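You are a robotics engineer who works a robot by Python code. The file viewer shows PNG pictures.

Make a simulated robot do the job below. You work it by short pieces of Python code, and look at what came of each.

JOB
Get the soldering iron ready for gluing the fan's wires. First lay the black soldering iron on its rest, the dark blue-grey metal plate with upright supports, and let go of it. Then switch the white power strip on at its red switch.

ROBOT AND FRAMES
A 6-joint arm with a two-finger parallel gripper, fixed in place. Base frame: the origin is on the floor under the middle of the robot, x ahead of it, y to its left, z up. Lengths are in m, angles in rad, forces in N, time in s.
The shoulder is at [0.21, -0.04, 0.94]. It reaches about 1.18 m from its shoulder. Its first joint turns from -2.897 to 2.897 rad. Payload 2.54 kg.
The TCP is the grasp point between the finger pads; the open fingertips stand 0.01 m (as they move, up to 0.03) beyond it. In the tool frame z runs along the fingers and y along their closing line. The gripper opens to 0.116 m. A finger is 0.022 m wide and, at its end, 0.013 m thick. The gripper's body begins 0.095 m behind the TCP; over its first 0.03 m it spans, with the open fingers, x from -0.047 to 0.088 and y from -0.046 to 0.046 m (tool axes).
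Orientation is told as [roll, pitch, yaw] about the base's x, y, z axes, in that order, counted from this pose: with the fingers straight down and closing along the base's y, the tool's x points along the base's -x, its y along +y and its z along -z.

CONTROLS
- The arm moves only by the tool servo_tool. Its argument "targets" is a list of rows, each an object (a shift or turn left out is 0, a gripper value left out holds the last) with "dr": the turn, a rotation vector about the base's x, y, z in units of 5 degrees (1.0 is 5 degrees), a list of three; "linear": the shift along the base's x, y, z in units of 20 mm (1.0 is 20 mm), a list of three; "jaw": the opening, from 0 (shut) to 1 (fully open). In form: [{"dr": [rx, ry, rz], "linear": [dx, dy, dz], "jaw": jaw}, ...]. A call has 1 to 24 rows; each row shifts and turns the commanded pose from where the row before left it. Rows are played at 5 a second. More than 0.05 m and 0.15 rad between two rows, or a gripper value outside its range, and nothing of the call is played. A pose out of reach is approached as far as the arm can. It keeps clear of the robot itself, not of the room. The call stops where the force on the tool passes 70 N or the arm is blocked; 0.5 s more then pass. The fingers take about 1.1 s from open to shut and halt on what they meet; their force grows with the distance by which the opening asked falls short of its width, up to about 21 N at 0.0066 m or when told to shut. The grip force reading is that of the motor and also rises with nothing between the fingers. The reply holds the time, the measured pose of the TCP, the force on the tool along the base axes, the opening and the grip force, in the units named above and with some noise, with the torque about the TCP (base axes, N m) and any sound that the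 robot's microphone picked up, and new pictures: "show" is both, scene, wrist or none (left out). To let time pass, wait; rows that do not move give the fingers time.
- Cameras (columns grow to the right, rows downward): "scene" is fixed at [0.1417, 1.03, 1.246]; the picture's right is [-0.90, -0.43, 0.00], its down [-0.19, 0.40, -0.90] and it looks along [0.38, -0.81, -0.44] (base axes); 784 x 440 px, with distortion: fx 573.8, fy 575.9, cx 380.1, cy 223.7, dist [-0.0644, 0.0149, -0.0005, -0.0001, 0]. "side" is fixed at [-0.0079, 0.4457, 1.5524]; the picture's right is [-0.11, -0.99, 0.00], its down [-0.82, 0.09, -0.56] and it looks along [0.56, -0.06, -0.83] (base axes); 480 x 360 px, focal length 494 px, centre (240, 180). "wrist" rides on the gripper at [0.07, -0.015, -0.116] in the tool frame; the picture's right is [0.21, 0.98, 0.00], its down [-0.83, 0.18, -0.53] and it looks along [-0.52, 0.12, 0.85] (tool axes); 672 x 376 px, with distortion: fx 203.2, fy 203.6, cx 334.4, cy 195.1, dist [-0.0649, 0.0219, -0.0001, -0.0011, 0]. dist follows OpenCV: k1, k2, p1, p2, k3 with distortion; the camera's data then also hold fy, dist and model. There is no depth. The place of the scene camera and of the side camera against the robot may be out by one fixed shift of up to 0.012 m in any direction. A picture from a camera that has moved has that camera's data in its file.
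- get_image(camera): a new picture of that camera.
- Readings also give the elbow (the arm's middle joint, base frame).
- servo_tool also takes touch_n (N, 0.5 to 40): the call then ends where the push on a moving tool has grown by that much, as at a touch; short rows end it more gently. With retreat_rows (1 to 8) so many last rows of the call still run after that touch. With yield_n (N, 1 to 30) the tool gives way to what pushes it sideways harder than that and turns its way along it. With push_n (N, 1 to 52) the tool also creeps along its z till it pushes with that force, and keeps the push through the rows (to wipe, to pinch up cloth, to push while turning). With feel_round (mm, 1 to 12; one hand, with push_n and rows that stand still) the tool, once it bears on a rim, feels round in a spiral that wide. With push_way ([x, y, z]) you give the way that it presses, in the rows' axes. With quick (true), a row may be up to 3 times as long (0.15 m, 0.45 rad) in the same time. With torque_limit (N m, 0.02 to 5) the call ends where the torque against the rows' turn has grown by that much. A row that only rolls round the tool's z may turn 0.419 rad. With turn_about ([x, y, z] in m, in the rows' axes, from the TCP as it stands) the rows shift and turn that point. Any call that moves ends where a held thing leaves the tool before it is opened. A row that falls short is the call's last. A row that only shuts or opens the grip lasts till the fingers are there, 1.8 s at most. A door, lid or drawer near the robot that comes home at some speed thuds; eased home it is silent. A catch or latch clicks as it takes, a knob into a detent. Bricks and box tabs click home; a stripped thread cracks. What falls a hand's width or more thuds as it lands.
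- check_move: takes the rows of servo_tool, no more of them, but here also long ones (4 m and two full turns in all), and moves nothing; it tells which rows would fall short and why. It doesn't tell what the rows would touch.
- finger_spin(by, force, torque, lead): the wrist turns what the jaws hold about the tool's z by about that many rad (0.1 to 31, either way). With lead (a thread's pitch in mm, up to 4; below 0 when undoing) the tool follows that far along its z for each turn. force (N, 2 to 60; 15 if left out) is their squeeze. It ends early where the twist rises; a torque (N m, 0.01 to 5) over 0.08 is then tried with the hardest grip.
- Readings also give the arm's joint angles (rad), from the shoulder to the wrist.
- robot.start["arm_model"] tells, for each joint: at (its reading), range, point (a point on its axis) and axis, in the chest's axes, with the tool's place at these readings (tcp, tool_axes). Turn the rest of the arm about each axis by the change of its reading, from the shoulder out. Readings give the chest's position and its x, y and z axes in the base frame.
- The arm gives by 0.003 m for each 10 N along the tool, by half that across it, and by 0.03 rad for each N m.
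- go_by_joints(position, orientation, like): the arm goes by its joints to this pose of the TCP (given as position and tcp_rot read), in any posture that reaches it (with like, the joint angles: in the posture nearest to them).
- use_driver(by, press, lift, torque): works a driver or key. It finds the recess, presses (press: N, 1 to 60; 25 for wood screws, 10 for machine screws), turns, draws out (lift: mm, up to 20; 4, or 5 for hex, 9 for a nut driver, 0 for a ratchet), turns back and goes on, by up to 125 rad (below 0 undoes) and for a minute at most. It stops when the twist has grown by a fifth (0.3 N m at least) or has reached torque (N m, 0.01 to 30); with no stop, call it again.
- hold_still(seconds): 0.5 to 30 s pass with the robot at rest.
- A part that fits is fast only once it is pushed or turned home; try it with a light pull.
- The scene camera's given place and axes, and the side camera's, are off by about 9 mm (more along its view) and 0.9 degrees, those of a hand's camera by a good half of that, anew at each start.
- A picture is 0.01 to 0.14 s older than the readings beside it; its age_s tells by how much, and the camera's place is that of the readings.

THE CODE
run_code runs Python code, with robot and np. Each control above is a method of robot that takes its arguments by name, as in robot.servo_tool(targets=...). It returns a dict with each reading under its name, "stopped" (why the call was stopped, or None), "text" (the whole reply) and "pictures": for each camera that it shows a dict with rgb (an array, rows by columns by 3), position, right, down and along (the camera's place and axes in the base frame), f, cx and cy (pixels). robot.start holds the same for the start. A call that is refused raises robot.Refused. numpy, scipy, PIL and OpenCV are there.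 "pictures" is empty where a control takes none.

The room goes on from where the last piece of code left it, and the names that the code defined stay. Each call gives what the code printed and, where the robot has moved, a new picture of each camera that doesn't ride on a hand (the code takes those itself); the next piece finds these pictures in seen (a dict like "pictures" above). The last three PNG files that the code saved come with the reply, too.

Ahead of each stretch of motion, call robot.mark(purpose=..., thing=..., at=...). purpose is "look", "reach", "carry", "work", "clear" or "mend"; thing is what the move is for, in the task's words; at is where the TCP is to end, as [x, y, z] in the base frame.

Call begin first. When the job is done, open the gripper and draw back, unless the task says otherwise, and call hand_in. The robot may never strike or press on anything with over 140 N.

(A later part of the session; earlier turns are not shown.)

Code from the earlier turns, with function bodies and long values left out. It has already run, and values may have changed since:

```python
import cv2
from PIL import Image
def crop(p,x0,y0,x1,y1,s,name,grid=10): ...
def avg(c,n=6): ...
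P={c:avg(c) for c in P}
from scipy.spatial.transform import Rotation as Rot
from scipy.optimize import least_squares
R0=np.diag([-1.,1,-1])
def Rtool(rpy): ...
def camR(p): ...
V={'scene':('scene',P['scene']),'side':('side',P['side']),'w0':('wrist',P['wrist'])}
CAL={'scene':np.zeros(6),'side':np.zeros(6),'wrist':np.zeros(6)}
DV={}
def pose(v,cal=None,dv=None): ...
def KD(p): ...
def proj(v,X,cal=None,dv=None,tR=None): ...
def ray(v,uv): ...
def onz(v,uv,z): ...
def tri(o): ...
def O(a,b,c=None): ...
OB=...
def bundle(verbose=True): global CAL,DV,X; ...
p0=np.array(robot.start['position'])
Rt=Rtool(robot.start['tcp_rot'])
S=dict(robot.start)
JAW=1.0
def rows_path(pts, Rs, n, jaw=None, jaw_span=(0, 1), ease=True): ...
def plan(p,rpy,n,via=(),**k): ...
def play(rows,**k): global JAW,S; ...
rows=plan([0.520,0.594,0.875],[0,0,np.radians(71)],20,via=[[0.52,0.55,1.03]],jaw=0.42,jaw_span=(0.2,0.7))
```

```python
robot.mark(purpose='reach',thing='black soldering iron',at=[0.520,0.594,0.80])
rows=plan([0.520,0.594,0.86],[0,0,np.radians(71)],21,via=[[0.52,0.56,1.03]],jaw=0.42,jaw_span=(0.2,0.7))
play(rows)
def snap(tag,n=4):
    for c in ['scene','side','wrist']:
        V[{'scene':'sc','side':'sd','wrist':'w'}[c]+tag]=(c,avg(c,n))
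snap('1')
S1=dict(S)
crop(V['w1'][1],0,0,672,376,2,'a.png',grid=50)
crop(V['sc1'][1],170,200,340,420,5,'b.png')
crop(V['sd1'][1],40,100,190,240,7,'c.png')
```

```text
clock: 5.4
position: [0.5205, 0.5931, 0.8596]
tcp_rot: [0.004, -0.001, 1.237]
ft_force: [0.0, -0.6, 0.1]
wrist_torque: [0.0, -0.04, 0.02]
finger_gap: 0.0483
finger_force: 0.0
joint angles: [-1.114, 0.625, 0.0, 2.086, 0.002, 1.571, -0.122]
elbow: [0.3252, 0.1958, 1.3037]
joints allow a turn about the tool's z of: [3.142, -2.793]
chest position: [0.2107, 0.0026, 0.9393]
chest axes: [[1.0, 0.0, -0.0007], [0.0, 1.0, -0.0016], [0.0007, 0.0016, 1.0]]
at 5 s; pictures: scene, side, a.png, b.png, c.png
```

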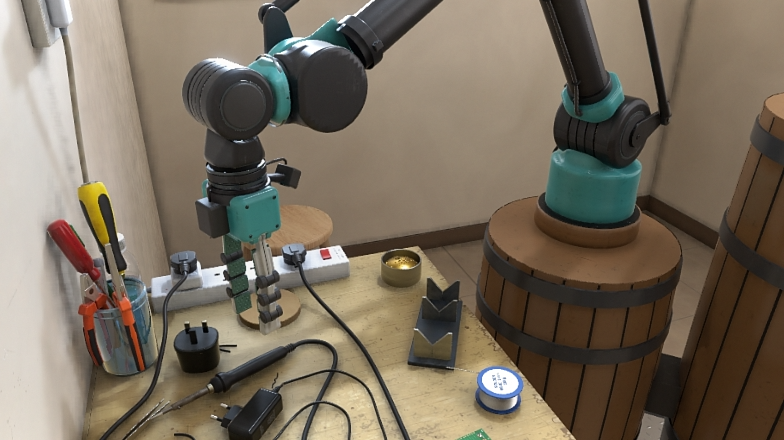

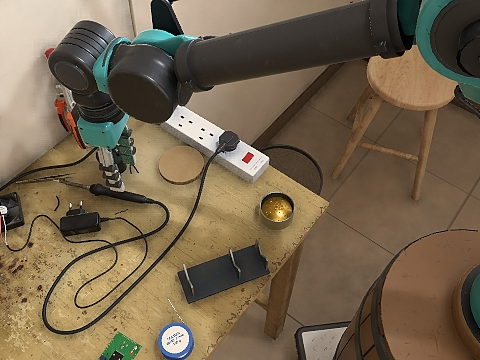

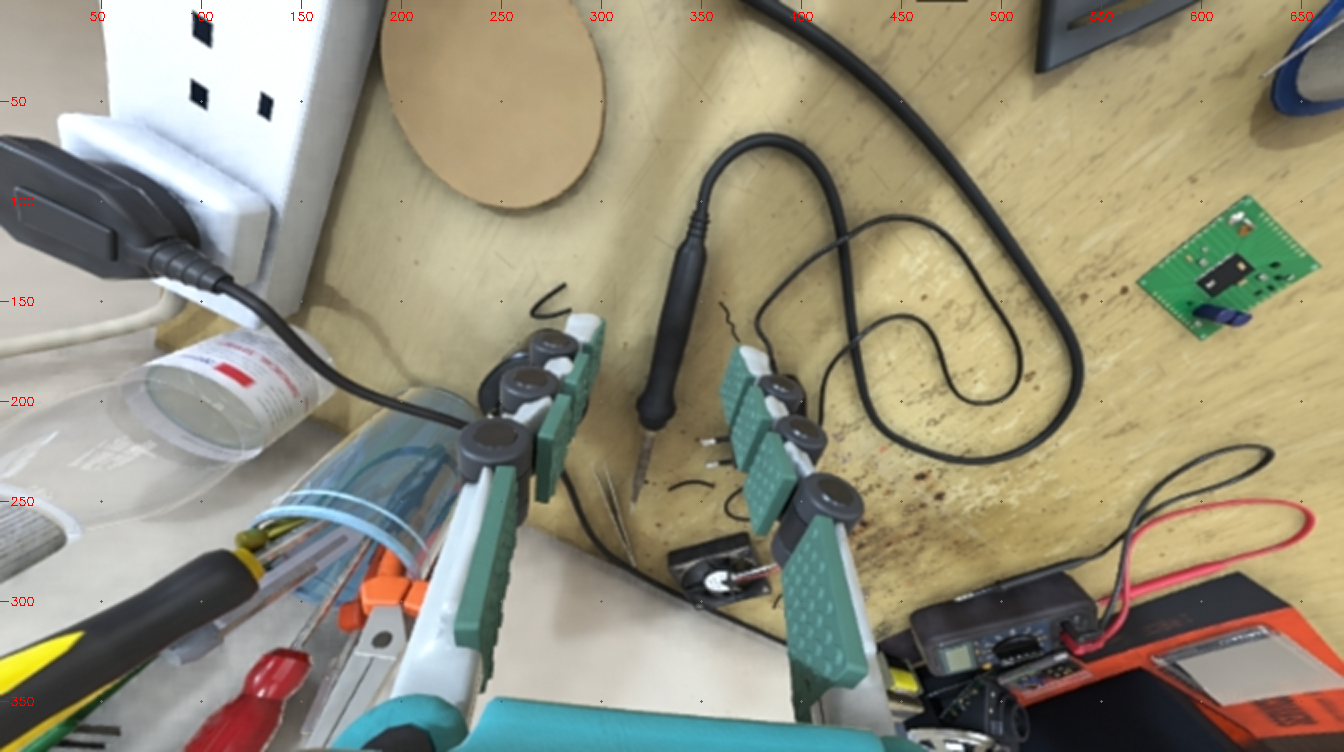

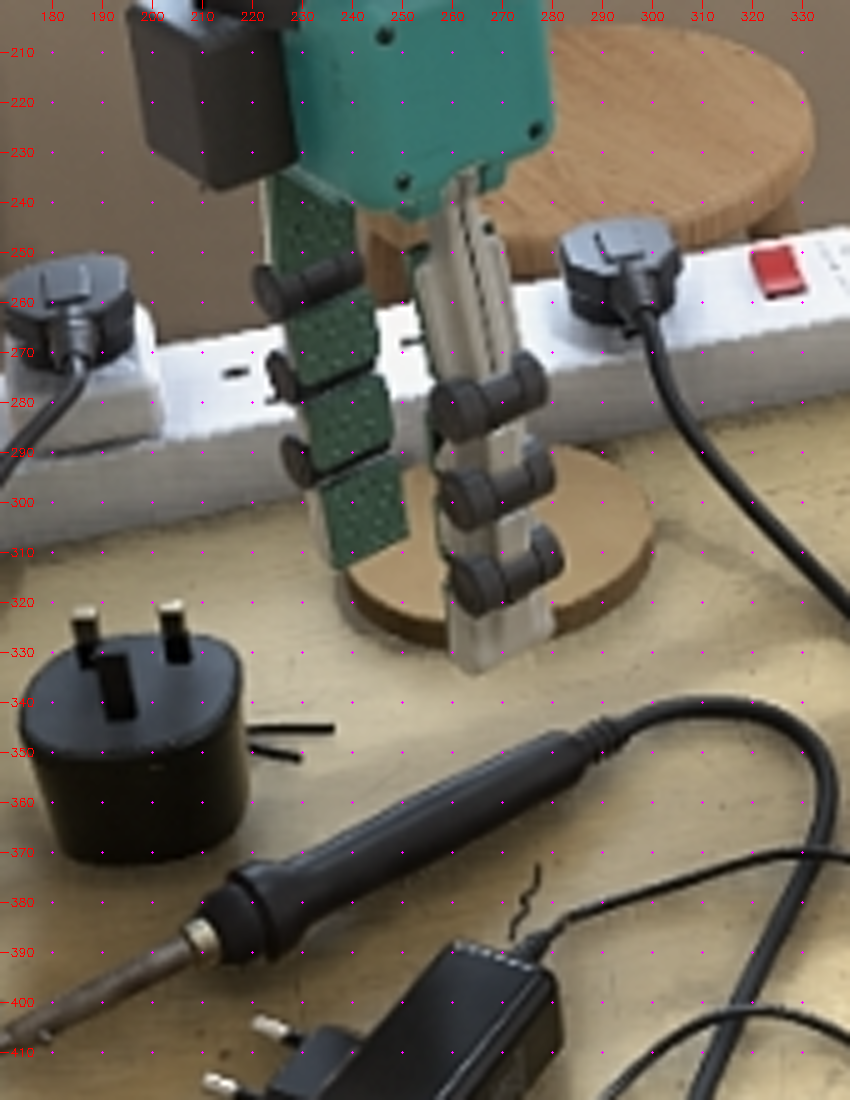

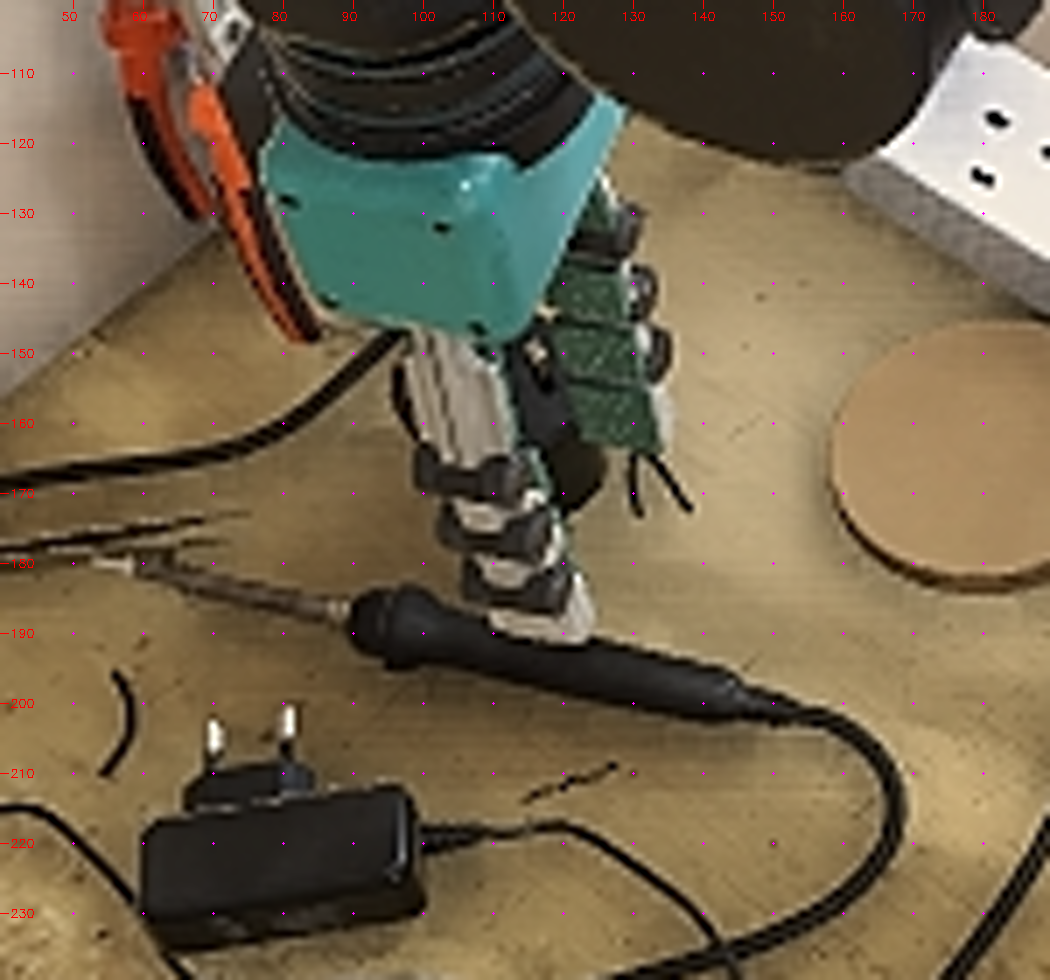

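```python
crop(V['w1'][1],255,90,405,270,6,'a.png')
crop(V['sc1'][1],220,280,295,345,12,'b.png',grid=5)
crop(V['sd1'][1],95,140,150,205,14,'c.png',grid=5)
for n in X: print(n,proj('w1',X[n])[0].round(1))
```

```text
Al [  7082.6 -14513. ]
Ar [ 34814.3 -57783.1]
Av [ 3470.9 -6021.4]
Bl [ 1148.1 -1069.7]
Br [ 3064.6 -3253.7]
Bv [ 980.6 -756.3]
Cl [630.7 -47.5]
Cr [ 850.1 -179.1]
Cv [628.9 -50.3]
pl [527.2  20.4]
pr [635.8 -35.2]
pf [ 4036.9 -6497.5]
h1 [  51.5 -166.6]
h2 [ 68.  -86.2]
h3 [121.  -66.5]
h4 [76.2 -9.3]
h5 [77.7 28.7]
h6 [115.8  36.3]
sw [ -679.8 -3023.4]
sc1 [ -113.9 -3168.9]
sc2 [ -9202.2 -33837. ]
p1 [351.9 216.1]
p2 [354.2 228.2]
u1 [239.5 204.1]
u2 [253.8 191. ]
wa [277.9 134.4]
wb [281.  147.2]
sa [358.3 143.5]
sb [367.7 164. ]
rear [344.  113.2]
ring [325.  211.3]
tip [310.8 252.8]
at 5 s; pictures: a.png, b.png, c.png
```

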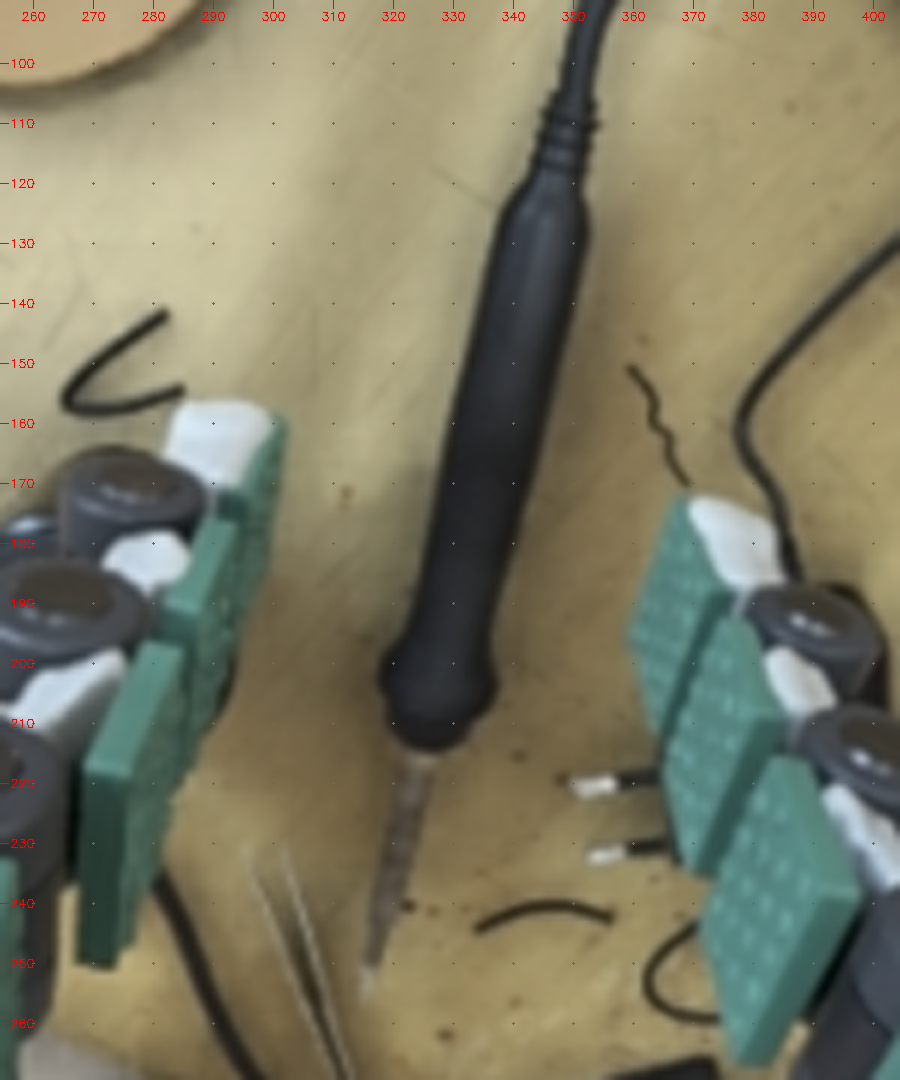

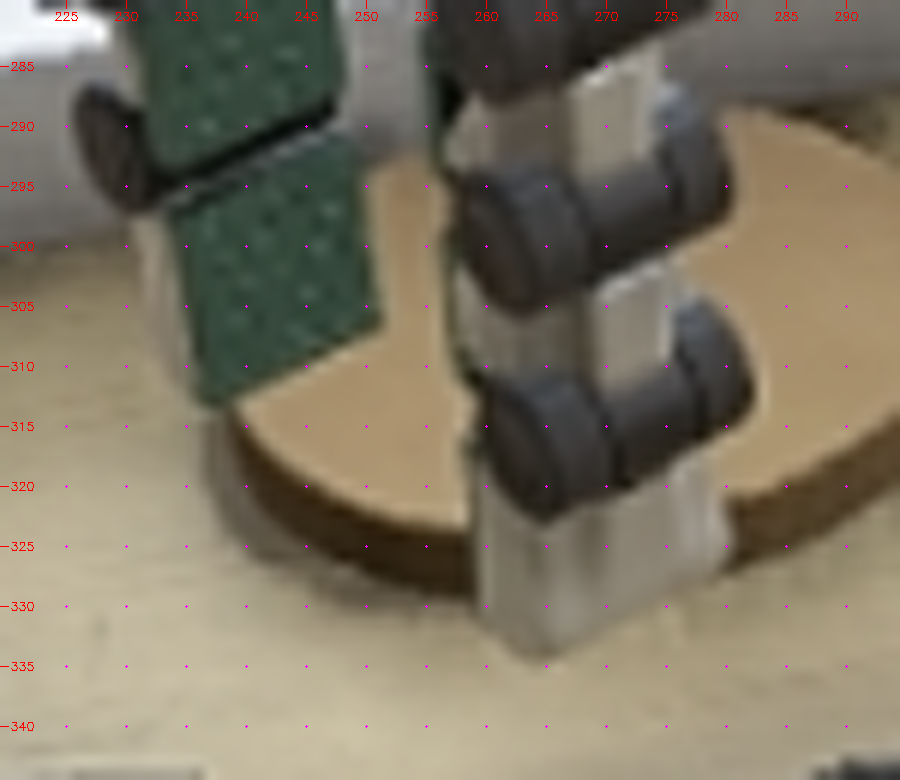

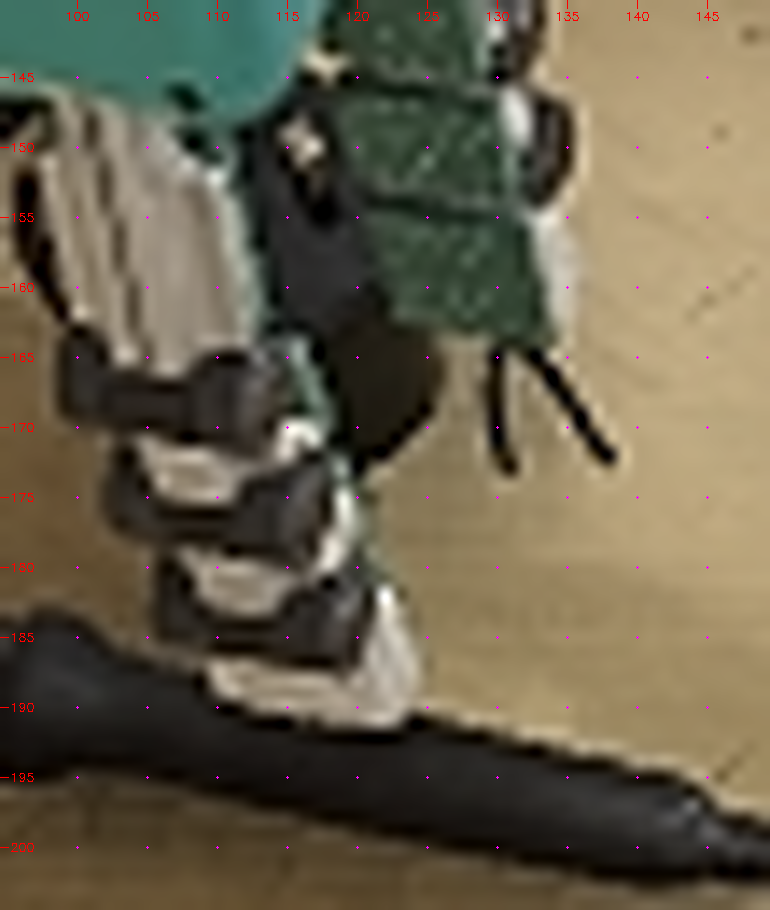

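```python
crop(V['w1'][1],80,0,160,70,10,'a.png')
crop(V['w1'][1],500,0,620,60,8,'b.png')
def blob(v,uv,r=9,thr=0.5):
    im=V[v][1]['rgb'].astype(float).mean(2);x,y=int(uv[0]),int(uv[1])
    y0=max(y-r,0);a=im[y0:y+r+1,x-r:x+r+1];m=a<(a.min()+np.percentile(a,90))*thr
    yy,xx=np.nonzero(m);return (xx.mean()+x-r,yy.mean()+y0)
for n,uv in dict(h4=(100.7,14),h5=(99,47),h6=(132.5,52.5)).items():
    OB[n]['w1']=blob('w1',uv,12);print(OB[n]['w1'])
for n,uv in dict(p1=(353.3,220.5),p2=(355.3,232),wa=(282.5,141.7),wb=(285,154.3),sa=(359.2,150.5),sb=(369.3,170.4),rear=(346.7,121),tip=(315.3,256)).items(): OB[n]['w1']=uv
S0=robot.start
# finger pad end corners: (state, key, sy, sx, view, uv)
FO=[(S0,0,1,1,'side',(375.3,70)),(S0,0,1,1,'w0',(416.5,193)),(S0,0,1,-1,'w0',(404,217.3)),
(S0,0,-1,1,'scene',(436,54.3)),(S0,0,-1,1,'side',(454,63.3)),(S0,0,-1,1,'w0',(246.8,159.5)),
(S0,0,-1,-1,'scene',(424.3,53.3)),(S0,0,-1,-1,'side',(448.3,53.6)),(S0,0,-1,-1,'w0',(246.8,189.5)),
(S1,1,-1,1,'scene',(251.4,306.6)),(S1,1,-1,-1,'scene',(237.3,313.7)),(S1,1,-1,1,'side',(133.5,164.5)),(S1,1,-1,-1,'side',(122.7,162.4)),
(S1,1,-1,1,'w1',(302.3,158.7)),(S1,1,1,1,'w1',(366.7,171.6)),(S1,1,1,-1,'w1',(358.9,195.7)),(S1,1,-1,-1,'w1',(299.6,184.5))]
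def bundle(verbose=True):
    global CAL,X,DV,FP
    names=list(OB); X0=np.array([tri(OB[n]) for n in names]); ks=list(CAL)
    ws=[v for v in V if V[v][0]=='wrist' and any(v in OB[n] for n in names)]
    sig={'scene':np.r_[[.008]*3,[.011]*3],'side':np.r_[[.008]*3,[.011]*3],'wrist':np.r_[[.004]*3,[.007]*3]}
    nw=len(ws); nf=max(f[1] for f in FO)+1
    def un(x): return {k:x[6*i:6*i+6] for i,k in enumerate(ks)},{v:x[18+6*i:24+6*i] for i,v in enumerate(ws)},x[18+6*nw:-2*nf-1].reshape(-1,3),x[-2*nf-1:]
    def fres(cal,fp):
        return [proj(v,np.array(s['position'])+Rtool(s['tcp_rot'])@np.array([sx*fp[-1],sy*(s['finger_gap']/2+fp[nf+k]),fp[k]]),cal,{})[0]-uv for s,k,sy,sx,v,uv in FO]
    def res(x):
        cal,dv,Xs,fp=un(x); r=[]
        for v in V:
            idx=[i for i,n in enumerate(names) if v in OB[n]]
            if idx: r.append(((proj(v,Xs[idx],cal,dv)-np.array([OB[names[i]][v] for i in idx]))/0.5).ravel())
        for k in ks: r.append(cal[k]/sig[k])
        for v in ws: r.append(dv[v]/np.r_[[.0005]*3,[.0015]*3])
        r.append(np.ravel(fres(cal,fp))/0.7); r.append(fp[nf:2*nf]/0.001); r.append([(fp[-1]-.011)/.0005])
        Z=dict(zip(names,Xs[:,2]))
        for g in LEVEL: r.append((np.array([Z[n] for n in g])-np.mean([Z[n] for n in g]))/0.0005)
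        return np.concatenate(r)
    s=least_squares(res,np.r_[np.concatenate([CAL[k] for k in ks]),np.zeros(6*nw),X0.ravel(),[.02]*nf,[0]*nf,.011],loss='soft_l1',f_scale=2,x_scale=0.01)
    CAL,DV,Xs,FP=un(s.x); X=dict(zip(names,Xs))
    if verbose:
        for k in ks: print(k,CAL[k].round(4))
        print(DV); print('finger',FP.round(4)); print(np.round(fres(CAL,FP),1).tolist())
        for n in names: print(n,X[n].round(4),{v:round(float(np.linalg.norm(proj(v,X[n])-OB[n][v])),1) for v in OB[n]})
LEVEL=[['h1','h2','h3','h4','h5','h6'],['pl','pr','pf'],['Al','Ar'],['Bl','Br'],['Cl','Cr'],['sa','sb'],['wa','wb']]
bundle()
```

```text
(np.float64(100.58677685950413), np.float64(14.388429752066116))
(np.float64(99.03225806451613), np.float64(47.0))
(np.float64(132.43243243243242), np.float64(52.68918918918919))
scene [ 0.0081  0.0018 -0.0149 -0.0074 -0.0139 -0.0017]
side [-0.0008 -0.005  -0.0051 -0.0011  0.0035  0.0012]
wrist [ 0.0019 -0.0013  0.0023  0.0095 -0.0015  0.0011]
{'w0': array([ 0.00021811,  0.0000062 ,  0.00006975,  0.0002714 ,  0.00033397, -0.00010698]), 'w1': array([-0.00010709, -0.00013475, -0.00010881,  0.00022937, -0.00028786, -0.00003865])}
finger [0.0091 0.0273 0.0002 0.0003 0.011 ]
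[[-0.1, 0.1], [-0.2, 0.2], [0.2, 0.2], [-0.2, -0.1], [-0.2, 0.4], [-0.1, 0.4], [-0.1, -0.1], [0.1, -0.3], [0.1, -0.5], [0.5, -0.1], [-0.4, -0.0], [0.4, 0.0], [-0.3, 0.0], [0.5, -0.0], [-0.0, 0.0], [-0.1, 0.0], [-0.5, -0.1]]
Al [0.3811 0.3709 0.8044] {'scene': 0.0, 'side': 0.2, 'w0': 0.1}
Ar [0.3394 0.3598 0.8043] {'scene': 0.2, 'side': 0.2, 'w0': 0.0}
Av [0.3605 0.3663 0.7827] {'scene': 0.2, 'side': 0.4, 'w0': 0.1}
Bl [0.3682 0.4192 0.8034] {'scene': 0.1, 'side': 0.2, 'w0': 0.1}
Br [0.3266 0.408  0.8033] {'scene': 0.3, 'side': 0.5, 'w0': 0.2}
Bv [0.3476 0.4139 0.7814] {'scene': 0.3, 'side': 0.2, 'w0': 0.1}
Cl [0.3465 0.4982 0.8093] {'scene': 0.5, 'side': 0.1, 'w0': 0.5}
Cr [0.305  0.4867 0.8091] {'scene': 0.6, 'side': 0.4, 'w0': 0.2}
Cv [0.3262 0.4926 0.7876] {'scene': 0.1, 'side': 0.2, 'w0': 0.1}
pl [0.3511 0.5118 0.7663] {'scene': 0.2, 'side': 0.1, 'w0': 0.1}
pr [0.295  0.4961 0.7663] {'scene': 0.4, 'side': 0.1, 'w0': 0.3}
pf [0.3339 0.3533 0.7662] {'scene': 0.3, 'side': 0.4, 'w0': 0.3}
h1 [0.6286 0.4283 0.7912] {'scene': 0.1, 'side': 0.3, 'w0': 0.2}
h2 [0.6439 0.4445 0.7912] {'scene': 0.1, 'side': 0.2, 'w0': 0.2}
h3 [0.6224 0.4501 0.7912] {'scene': 0.2, 'side': 0.2, 'w0': 0.2}
h4 [0.6667 0.4682 0.7912] {'scene': 0.1, 'side': 0.1, 'w1': 0.0}
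h5 [0.682  0.484  0.7913] {'scene': 0.1, 'side': 0.2, 'w1': 0.0}
h6 [0.6604 0.4895 0.7911] {'scene': 0.1, 'side': 0.1, 'w0': 0.2, 'w1': 0.1}
sw [0.5611 0.3633 0.7947] {'scene': 0.3, 'side': 0.3, 'w0': 0.1}
sc1 [0.5202 0.3597 0.7897] {'scene': 0.2, 'side': 0.2, 'w0': 0.1}
sc2 [0.5587 0.3227 0.7912] {'scene': 0.3, 'side': 0.2, 'w0': 0.2}
p1 [0.5058 0.683  0.775 ] {'scene': 0.2, 'side': 0.4, 'w0': 0.3, 'w1': 0.2}
p2 [0.5045 0.7022 0.7752] {'scene': 0.1, 'side': 0.1, 'w0': 0.4, 'w1': 0.3}
u1 [0.6078 0.6229 0.8176] {'scene': 0.1, 'side': 0.2}
u2 [0.5899 0.611  0.8178] {'scene': 0.0, 'side': 0.0}
wa [0.5724 0.5791 0.7623] {'scene': 0.1, 'side': 0.2, 'w0': 0.1, 'w1': 0.1}
wb [0.5729 0.5928 0.7623] {'scene': 0.4, 'side': 0.2, 'w0': 0.7, 'w1': 0.2}
sa [0.492  0.5988 0.7617] {'scene': 0.2, 'side': 0.4, 'w0': 0.1, 'w1': 0.4}
sb [0.4825 0.6233 0.7619] {'scene': 0.1, 'side': 0.2, 'w0': 0.2, 'w1': 0.3}
rear [0.5035 0.5652 0.769 ] {'scene': 0.5, 'side': 0.7, 'w0': 0.9, 'w1': 0.3}
ring [0.5367 0.6702 0.7771] {'scene': 0.4, 'side': 0.8}
tip [0.5651 0.7406 0.7754] {'scene': 1.0, 'side': 0.6, 'w1': 0.9}
at 5 s; pictures: a.png, b.png
```

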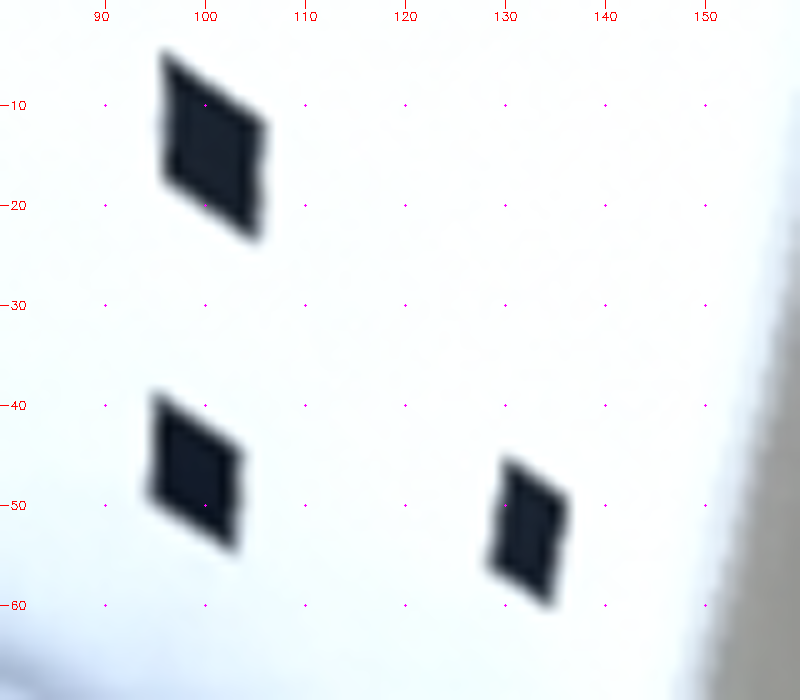

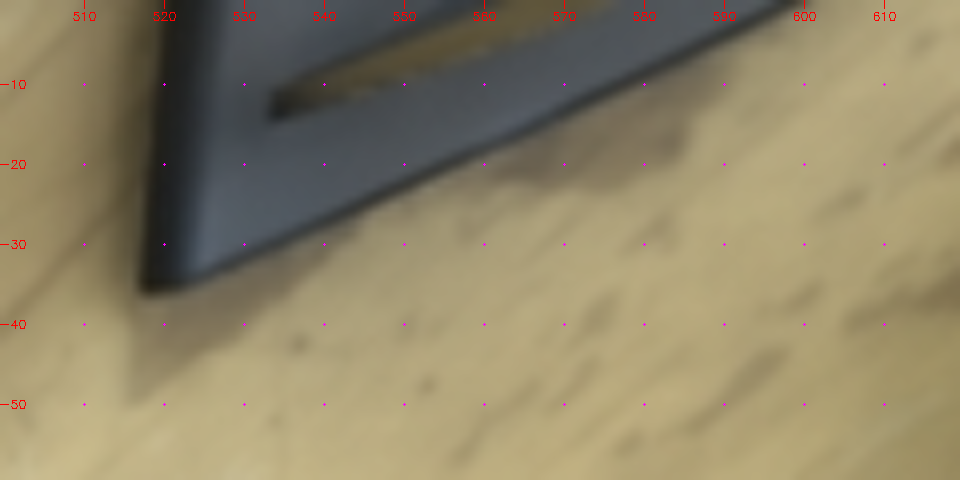

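```python
print(proj('w1',X['pl']))
OB['pl']['w1']=(522,35.5); bundle(False)
for n in ['Av','Bv','Cv','rear','ring','tip','sa','wa','sw']: print(n,X[n].round(4))
a=X['rear'].copy(); b=X['ring'].copy()
from scipy.ndimage import map_coordinates
def edges(v,a,b,ss,w=0.018):
    im=V[v][1]['rgb'].astype(float); g=im[...,0]*0.6+im[...,1]*.4
    u=(b-a)/np.linalg.norm(b-a); t,_=pose(v); out=[]
    for s in ss:
        c=a+u*s; n=np.cross(u,c-t); n/=np.linalg.norm(n)
        for sg in (1,-1):
            rr=np.linspace(0.004,w,80); uv=proj(v,c+np.outer(rr*sg,n)); pr=map_coordinates(g,[uv[:,1],uv[:,0]],order=3)
            k=np.argmax(np.gradient(pr)); out.append((v,s,sg,uv[k],rr[k]))
    return out
ss=np.arange(0.012,0.075,0.006)
E=sum([edges(v,a,b,ss,0.014) for v in ['scene','side','w0','w1']],[])
def fit_axis(E,a,b):
    u=(b-a)/np.linalg.norm(b-a); e1=np.cross(u,[0,0,1]);e1/=np.linalg.norm(e1);e2=np.cross(e1,u)
    def res(x):
        A=a+x[0]*e1+x[1]*e2;B=b+x[2]*e1+x[3]*e2;U=(B-A)/np.linalg.norm(B-A);r=[]
        for v,s,sg,uv,_ in E:
            t,d=ray(v,uv);n=np.cross(U,d);n/=np.linalg.norm(n);r.append(abs((A-t)@n)-(x[4]+x[5]*(s-.04)))
        return np.array(r)
    s=least_squares(res,[0,0,0,0,.009,0],loss='soft_l1',f_scale=.0004);x=s.x
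    print(x.round(4),np.std(res(x)))
    return a+x[0]*e1+x[1]*e2,b+x[2]*e1+x[3]*e2
IA,IB=fit_axis(E,a,b); IU=(IB-IA)/np.linalg.norm(IB-IA)
print(IA,IB,IU,np.degrees(np.arctan2(IU[1],IU[0])),np.degrees(np.arcsin(IU[2])))
def over(v,pts,box,s,name):
    x0,y0,x1,y1=box
    a=cv2.resize(np.ascontiguousarray(V[v][1]['rgb'][y0:y1,x0:x1]),None,fx=s,fy=s,interpolation=cv2.INTER_CUBIC)
    for uv in proj(v,np.array(pts)): cv2.circle(a,(int((uv[0]-x0+.5)*s),int((uv[1]-y0+.5)*s)),2,(255,0,0),-1)
    Image.fromarray(a).save(name)
pts=[IA+IU*s for s in np.arange(-.02,.201,.01)]
over('scene',pts,(130,320,320,440),6,'a.png');over('side',pts,(40,165,170,215),9,'b.png');over('w1',pts,(290,90,380,270),6,'c.png')
```

```text
[[522.45553145  33.93699789]]
Av [0.3605 0.3664 0.7826]
Bv [0.3476 0.414  0.7813]
Cv [0.3261 0.4928 0.7875]
rear [0.5035 0.5652 0.769 ]
ring [0.5366 0.6703 0.7771]
tip [0.565  0.7407 0.7754]
sa [0.492  0.5988 0.7616]
wa [0.5725 0.5791 0.7623]
sw [0.5612 0.3633 0.7948]
[-0.0001 -0.0003  0.0029 -0.0028  0.0082  0.001 ] 0.00036618243964795747
[0.50341628 0.56521083 0.76871103] [0.53948505 0.66959625 0.77425831] [0.32617668 0.94397682 0.05016514] 70.93819633155303 2.8754576055636787
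at 5 s; pictures: a.png, b.png, c.png
```

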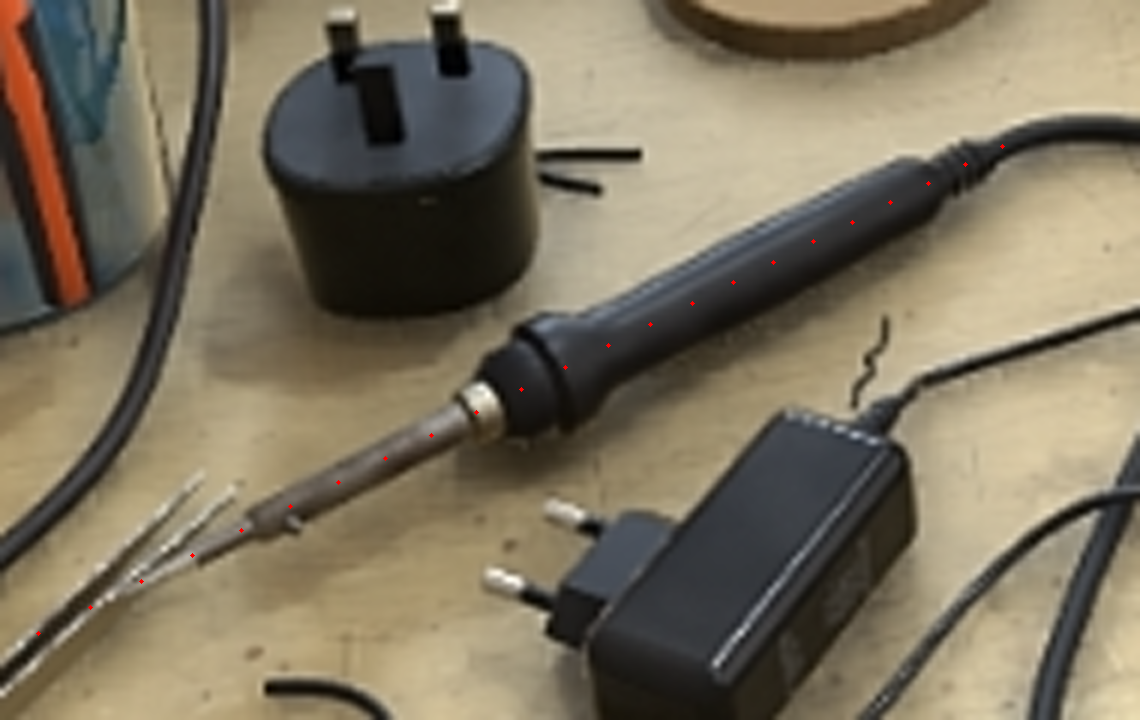

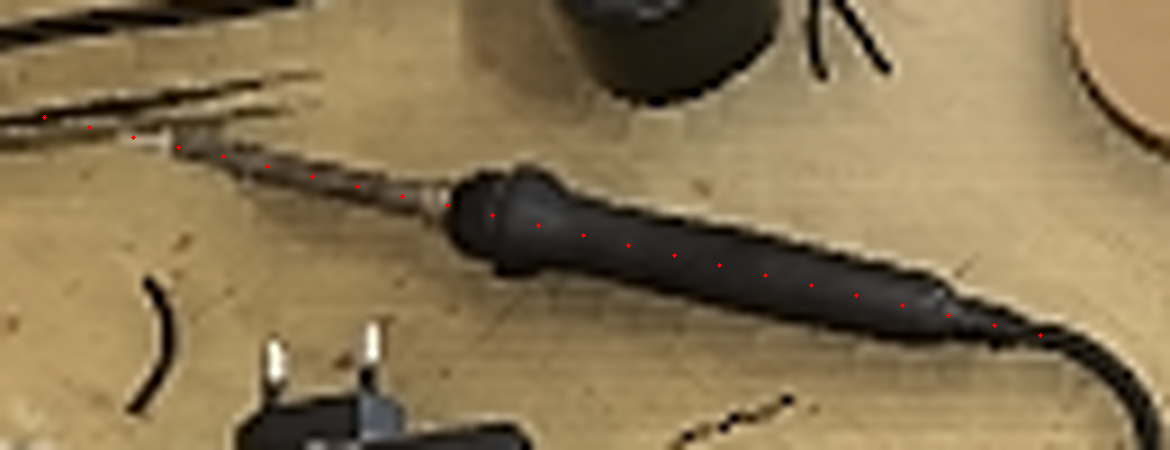

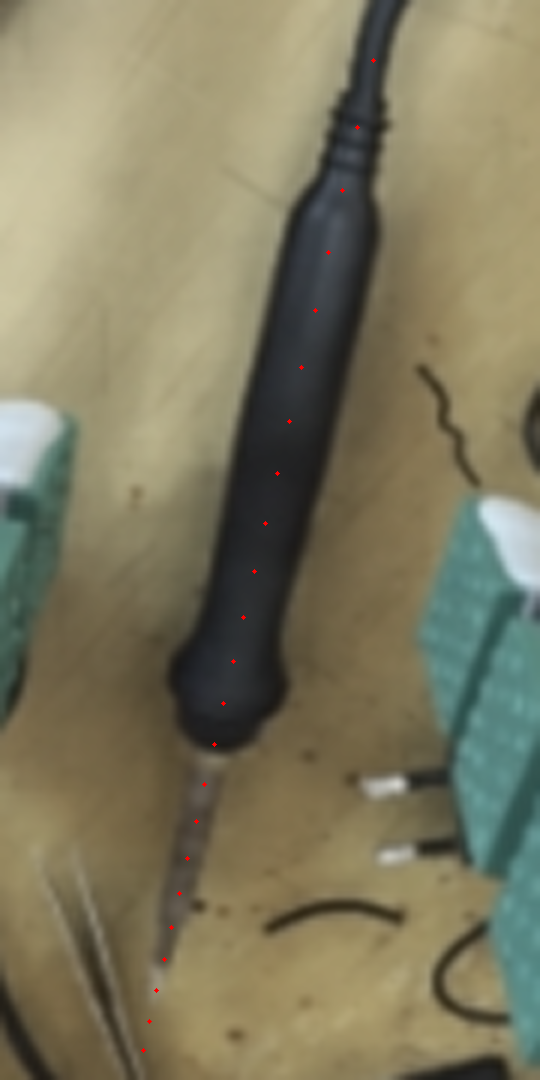

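```python
G=IA+IU*0.038; G[2]=0.7922
print(G)
robot.mark(purpose='reach',thing='black soldering iron',at=G.tolist())
play(plan(G,[0,0,np.radians(70.8)],7,via=[[G[0],G[1],0.83]]))
snap('2',2); S2=dict(S)
crop(V['w2'][1],230,60,440,300,4,'a.png',grid=20)
crop(V['sc2'][1],190,300,330,420,7,'b.png')
```

```text
[0.51581099 0.60108195 0.7922    ]
clock: 7.1
position: [0.516, 0.6021, 0.7937]
tcp_rot: [0.004, -0.001, 1.237]
ft_force: [-0.4, 0.0, 0.0]
wrist_torque: [-0.01, -0.02, -0.03]
finger_gap: 0.0483
finger_force: 0.0
joint angles: [-1.126, 0.717, 0.0, 2.21, 0.003, 1.571, -0.11]
elbow: [0.3371, 0.225, 1.2755]
joints allow a turn about the tool's z of: [2.967, -2.793]
chest position: [0.2107, 0.0027, 0.9393]
chest axes: [[1.0, 0.0, -0.0007], [0.0, 1.0, -0.0017], [0.0007, 0.0017, 1.0]]
at 7 s; pictures: scene, side, a.png, b.png
```

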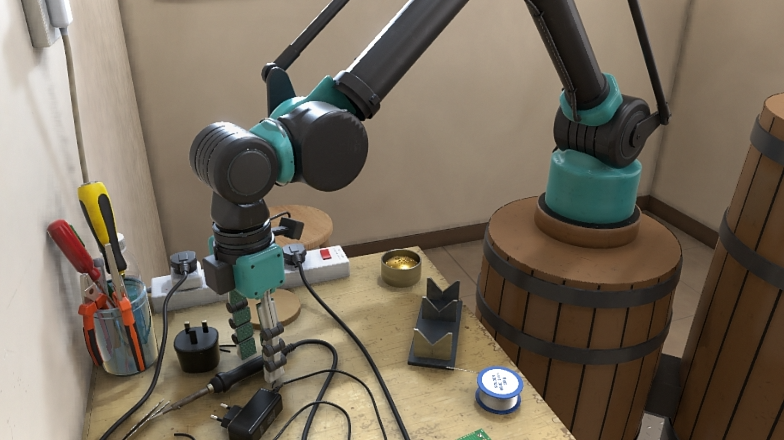

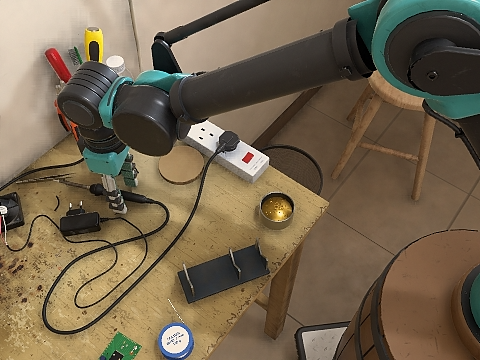

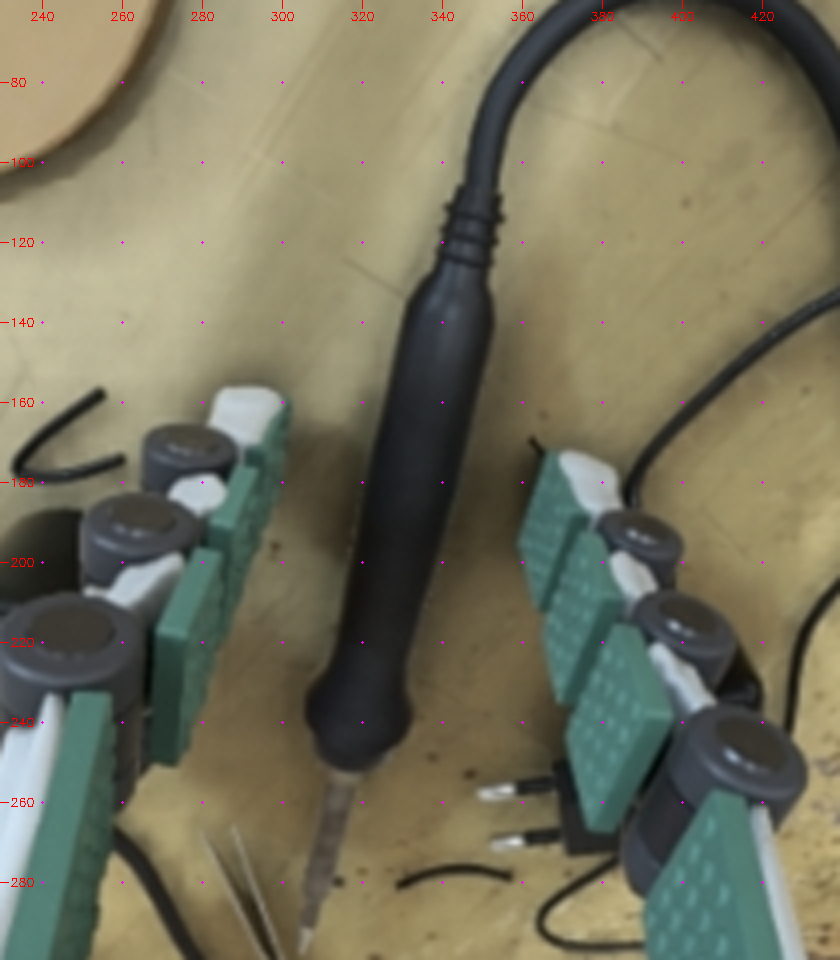

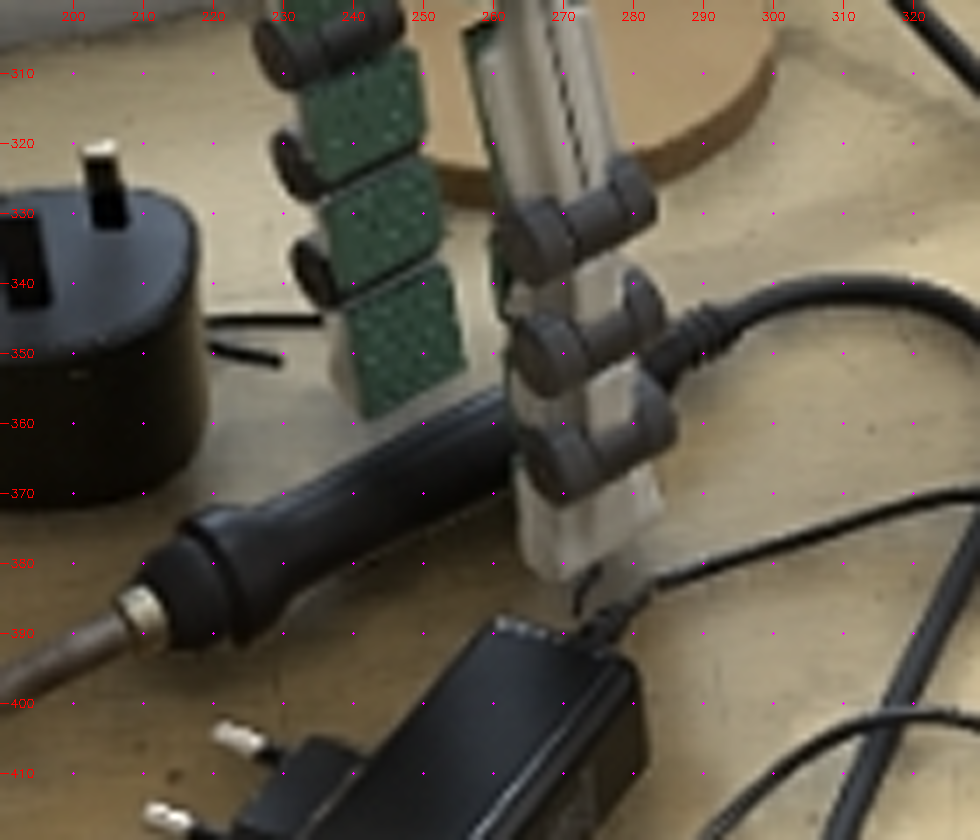

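```python
for n,uv in dict(p1=(353.5,257.7),p2=(356,270),wa=(255,157.5),wb=(260.3,174),tip=(305,298)).items():
    print(n,proj('w2',X[n]).round(1),uv); OB[n]['w2']=uv
FO+= [(S2,1,-1,1,'scene',(256.2,352.3)),(S2,1,-1,-1,'scene',(242.3,359.6))]
bundle(False)
for n in ['Av','Bv','Cv','rear','tip','sa','wa','sw']: print(n,X[n].round(4))
print(FP)
if X['sa'][2]<0.7628:
    play([{'linear':[0,0,-0.075],'jaw':0.3},{'jaw':0.0},{}])
    snap('3',2); S3=dict(S)
    crop(V['w3'][1],230,60,440,300,4,'a.png',grid=20)
    crop(V['sc3'][1],190,300,330,420,7,'b.png')
```

```text
p1 [[352.8 257.1]] (353.5, 257.7)
p2 [[355.5 270.2]] (356, 270)
wa [[253.5 156.8]] (255, 157.5)
wb [[258.4 173.3]] (260.3, 174)
tip [[303.7 296.3]] (305, 298)
Av [0.3603 0.3665 0.7822]
Bv [0.3473 0.4142 0.7808]
Cv [0.3258 0.493  0.7871]
rear [0.5033 0.5656 0.7685]
tip [0.5643 0.7417 0.7759]
sa [0.4918 0.5993 0.7612]
wa [0.5722 0.5796 0.7618]
sw [0.5611 0.3636 0.7942]
[0.00931925 0.02753    0.00032002 0.0002909  0.01100467]
clock: 8.4
position: [0.515, 0.6011, 0.7923]
tcp_rot: [-0.008, 0.004, 1.236]
ft_force: [0.0, -0.2, 0.1]
mean force: [0.12, -0.33, -0.2]
wrist_torque: [0.01, 0.03, 0.01]
finger_gap: 0.0162
finger_force: 20.9
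joint angles: [-1.127, 0.719, 0.0, 2.211, -0.007, 1.573, -0.108]
elbow: [0.3344, 0.2261, 1.2724]
joints allow a turn about the tool's z of: [2.967, -2.793]
chest position: [0.2107, 0.0027, 0.9393]
chest axes: [[1.0, 0.0, -0.0007], [0.0, 1.0, -0.0017], [0.0007, 0.0017, 1.0]]
at 8 s; pictures: scene, side, a.png, b.png
```

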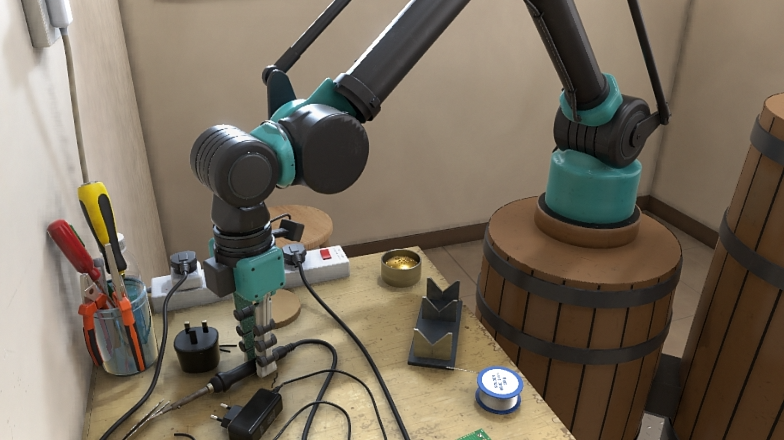

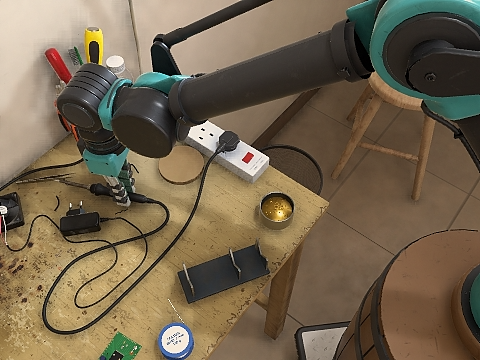

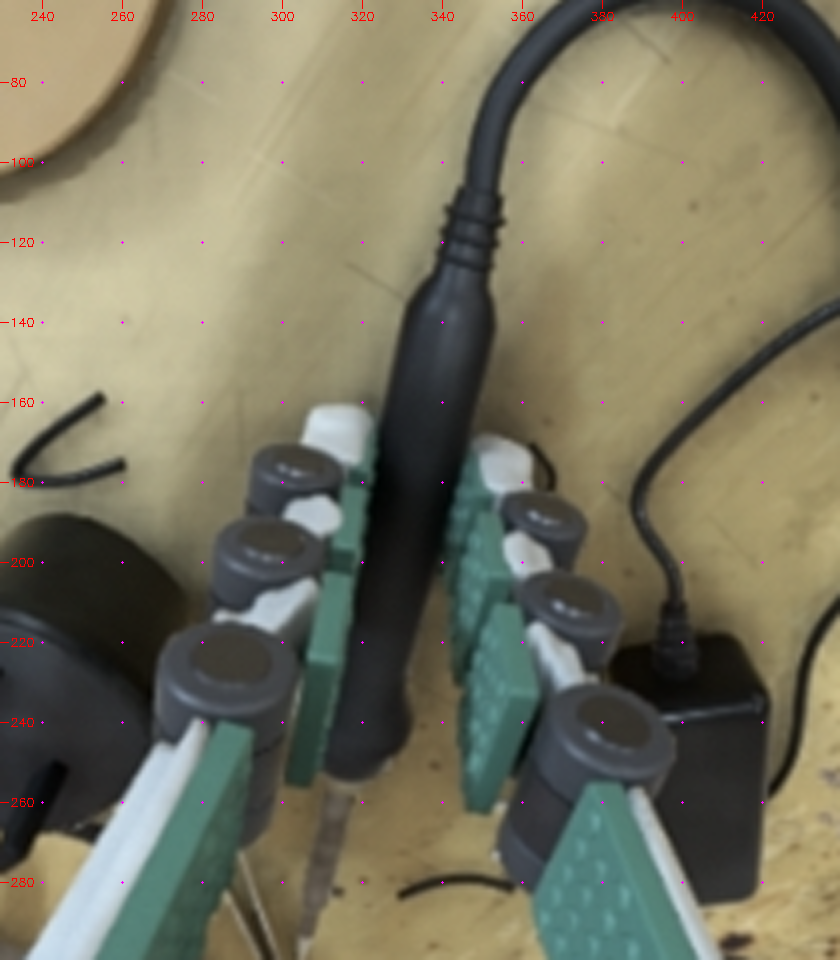

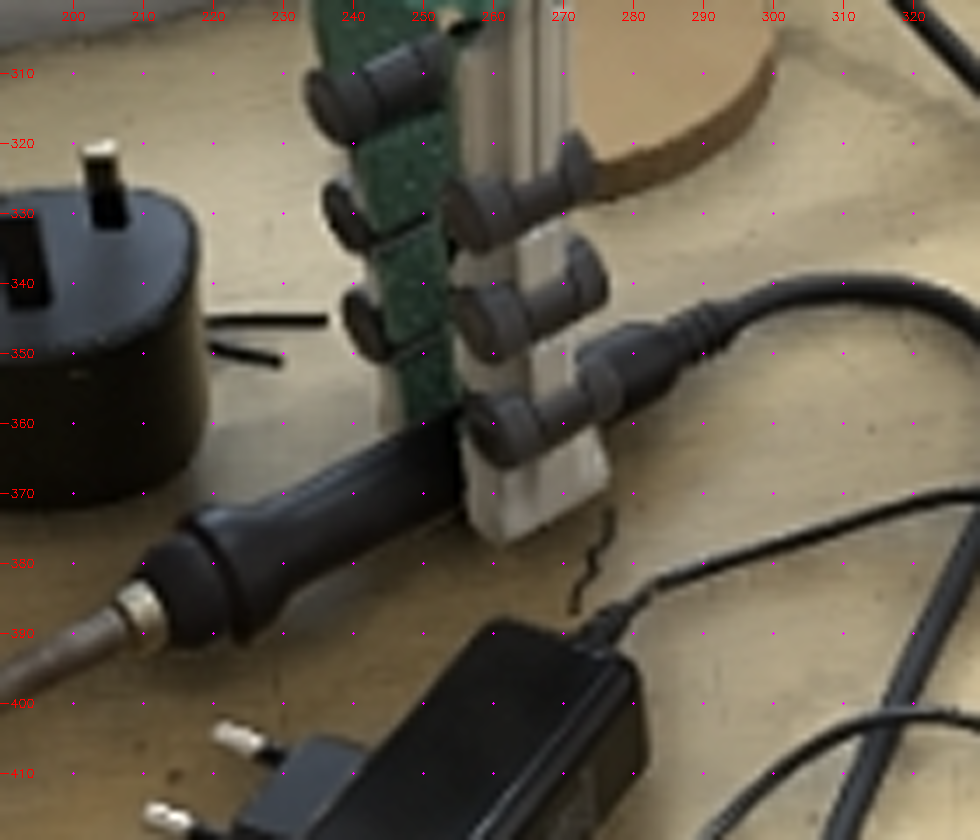

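```python
Rg=Rtool(S3['tcp_rot']);pg=np.array(S3['position'])
IA2=IA+np.array([-0.0002,0.0004,-0.0004])
a_t=Rg.T@(IA2-pg);u_t=Rg.T@IU;print(a_t,u_t)
def target(a_t,u_t,sA=0.013,zA=0.7950,zC=0.7928):
    A=X['Av'].copy();C=X['Cv'].copy()
    A[:2]=(X['Av'][:2]+X['Al'][:2]+X['Ar'][:2])/3;C[:2]=(X['Cv'][:2]+X['Cl'][:2]+X['Cr'][:2])/3
    A[2]=zA;C[2]=zC;U=(C-A)/np.linalg.norm(C-A)
    Rn=Rtool([0,0,np.arctan2(U[1],U[0])]);w=Rn@u_t;ax=np.cross(w,U)
    Rn=Rot.from_rotvec(ax/np.linalg.norm(ax)*np.arcsin(np.linalg.norm(ax))).as_matrix()@Rn
    return A-U*sA-Rn@a_t,Rot.from_matrix(Rn@R0.T).as_euler('xyz')
T,Trpy=target(a_t,u_t);print(T,Trpy)
print(robot.check_move(targets=plan(T,Trpy,16,via=[pg+[0,0,.1],T+[0,0,.1]]))['text'])
robot.mark(purpose='carry',thing='black soldering iron',at=T.tolist())
play(plan([0.497,0.573,0.862],[-0.012,0,1.31],7,via=[pg+[0,0,.055]]))
snap('4',2); S4=dict(S)
crop(V['w4'][1],0,0,672,376,2,'a.png',grid=50)
```

```text
[ 0.03729432 -0.00033834  0.02414182] [-0.99853007  0.0016691  -0.05417477]
[0.35297888 0.39084398 0.81665584] [-0.00008732  0.07091629  1.83484089]
every row is in reach
clock: 10.1
position: [0.4984, 0.5742, 0.8599]
tcp_rot: [-0.006, -0.004, 1.313]
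ft_force: [0.5, 0.1, -0.5]
wrist_torque: [0.01, 0.01, 0.02]
finger_gap: 0.0162
finger_force: 21.0
joint angles: [-1.134, 0.567, 0.0, 2.128, -0.005, 1.564, -0.176]
elbow: [0.3113, 0.1774, 1.3143]
joints allow a turn about the tool's z of: [3.142, -2.793]
chest position: [0.2106, 0.0025, 0.9393]
chest axes: [[1.0, 0.0, -0.0007], [0.0, 1.0, -0.0015], [0.0007, 0.0015, 1.0]]
at 10 s; pictures: scene, side, a.png
```

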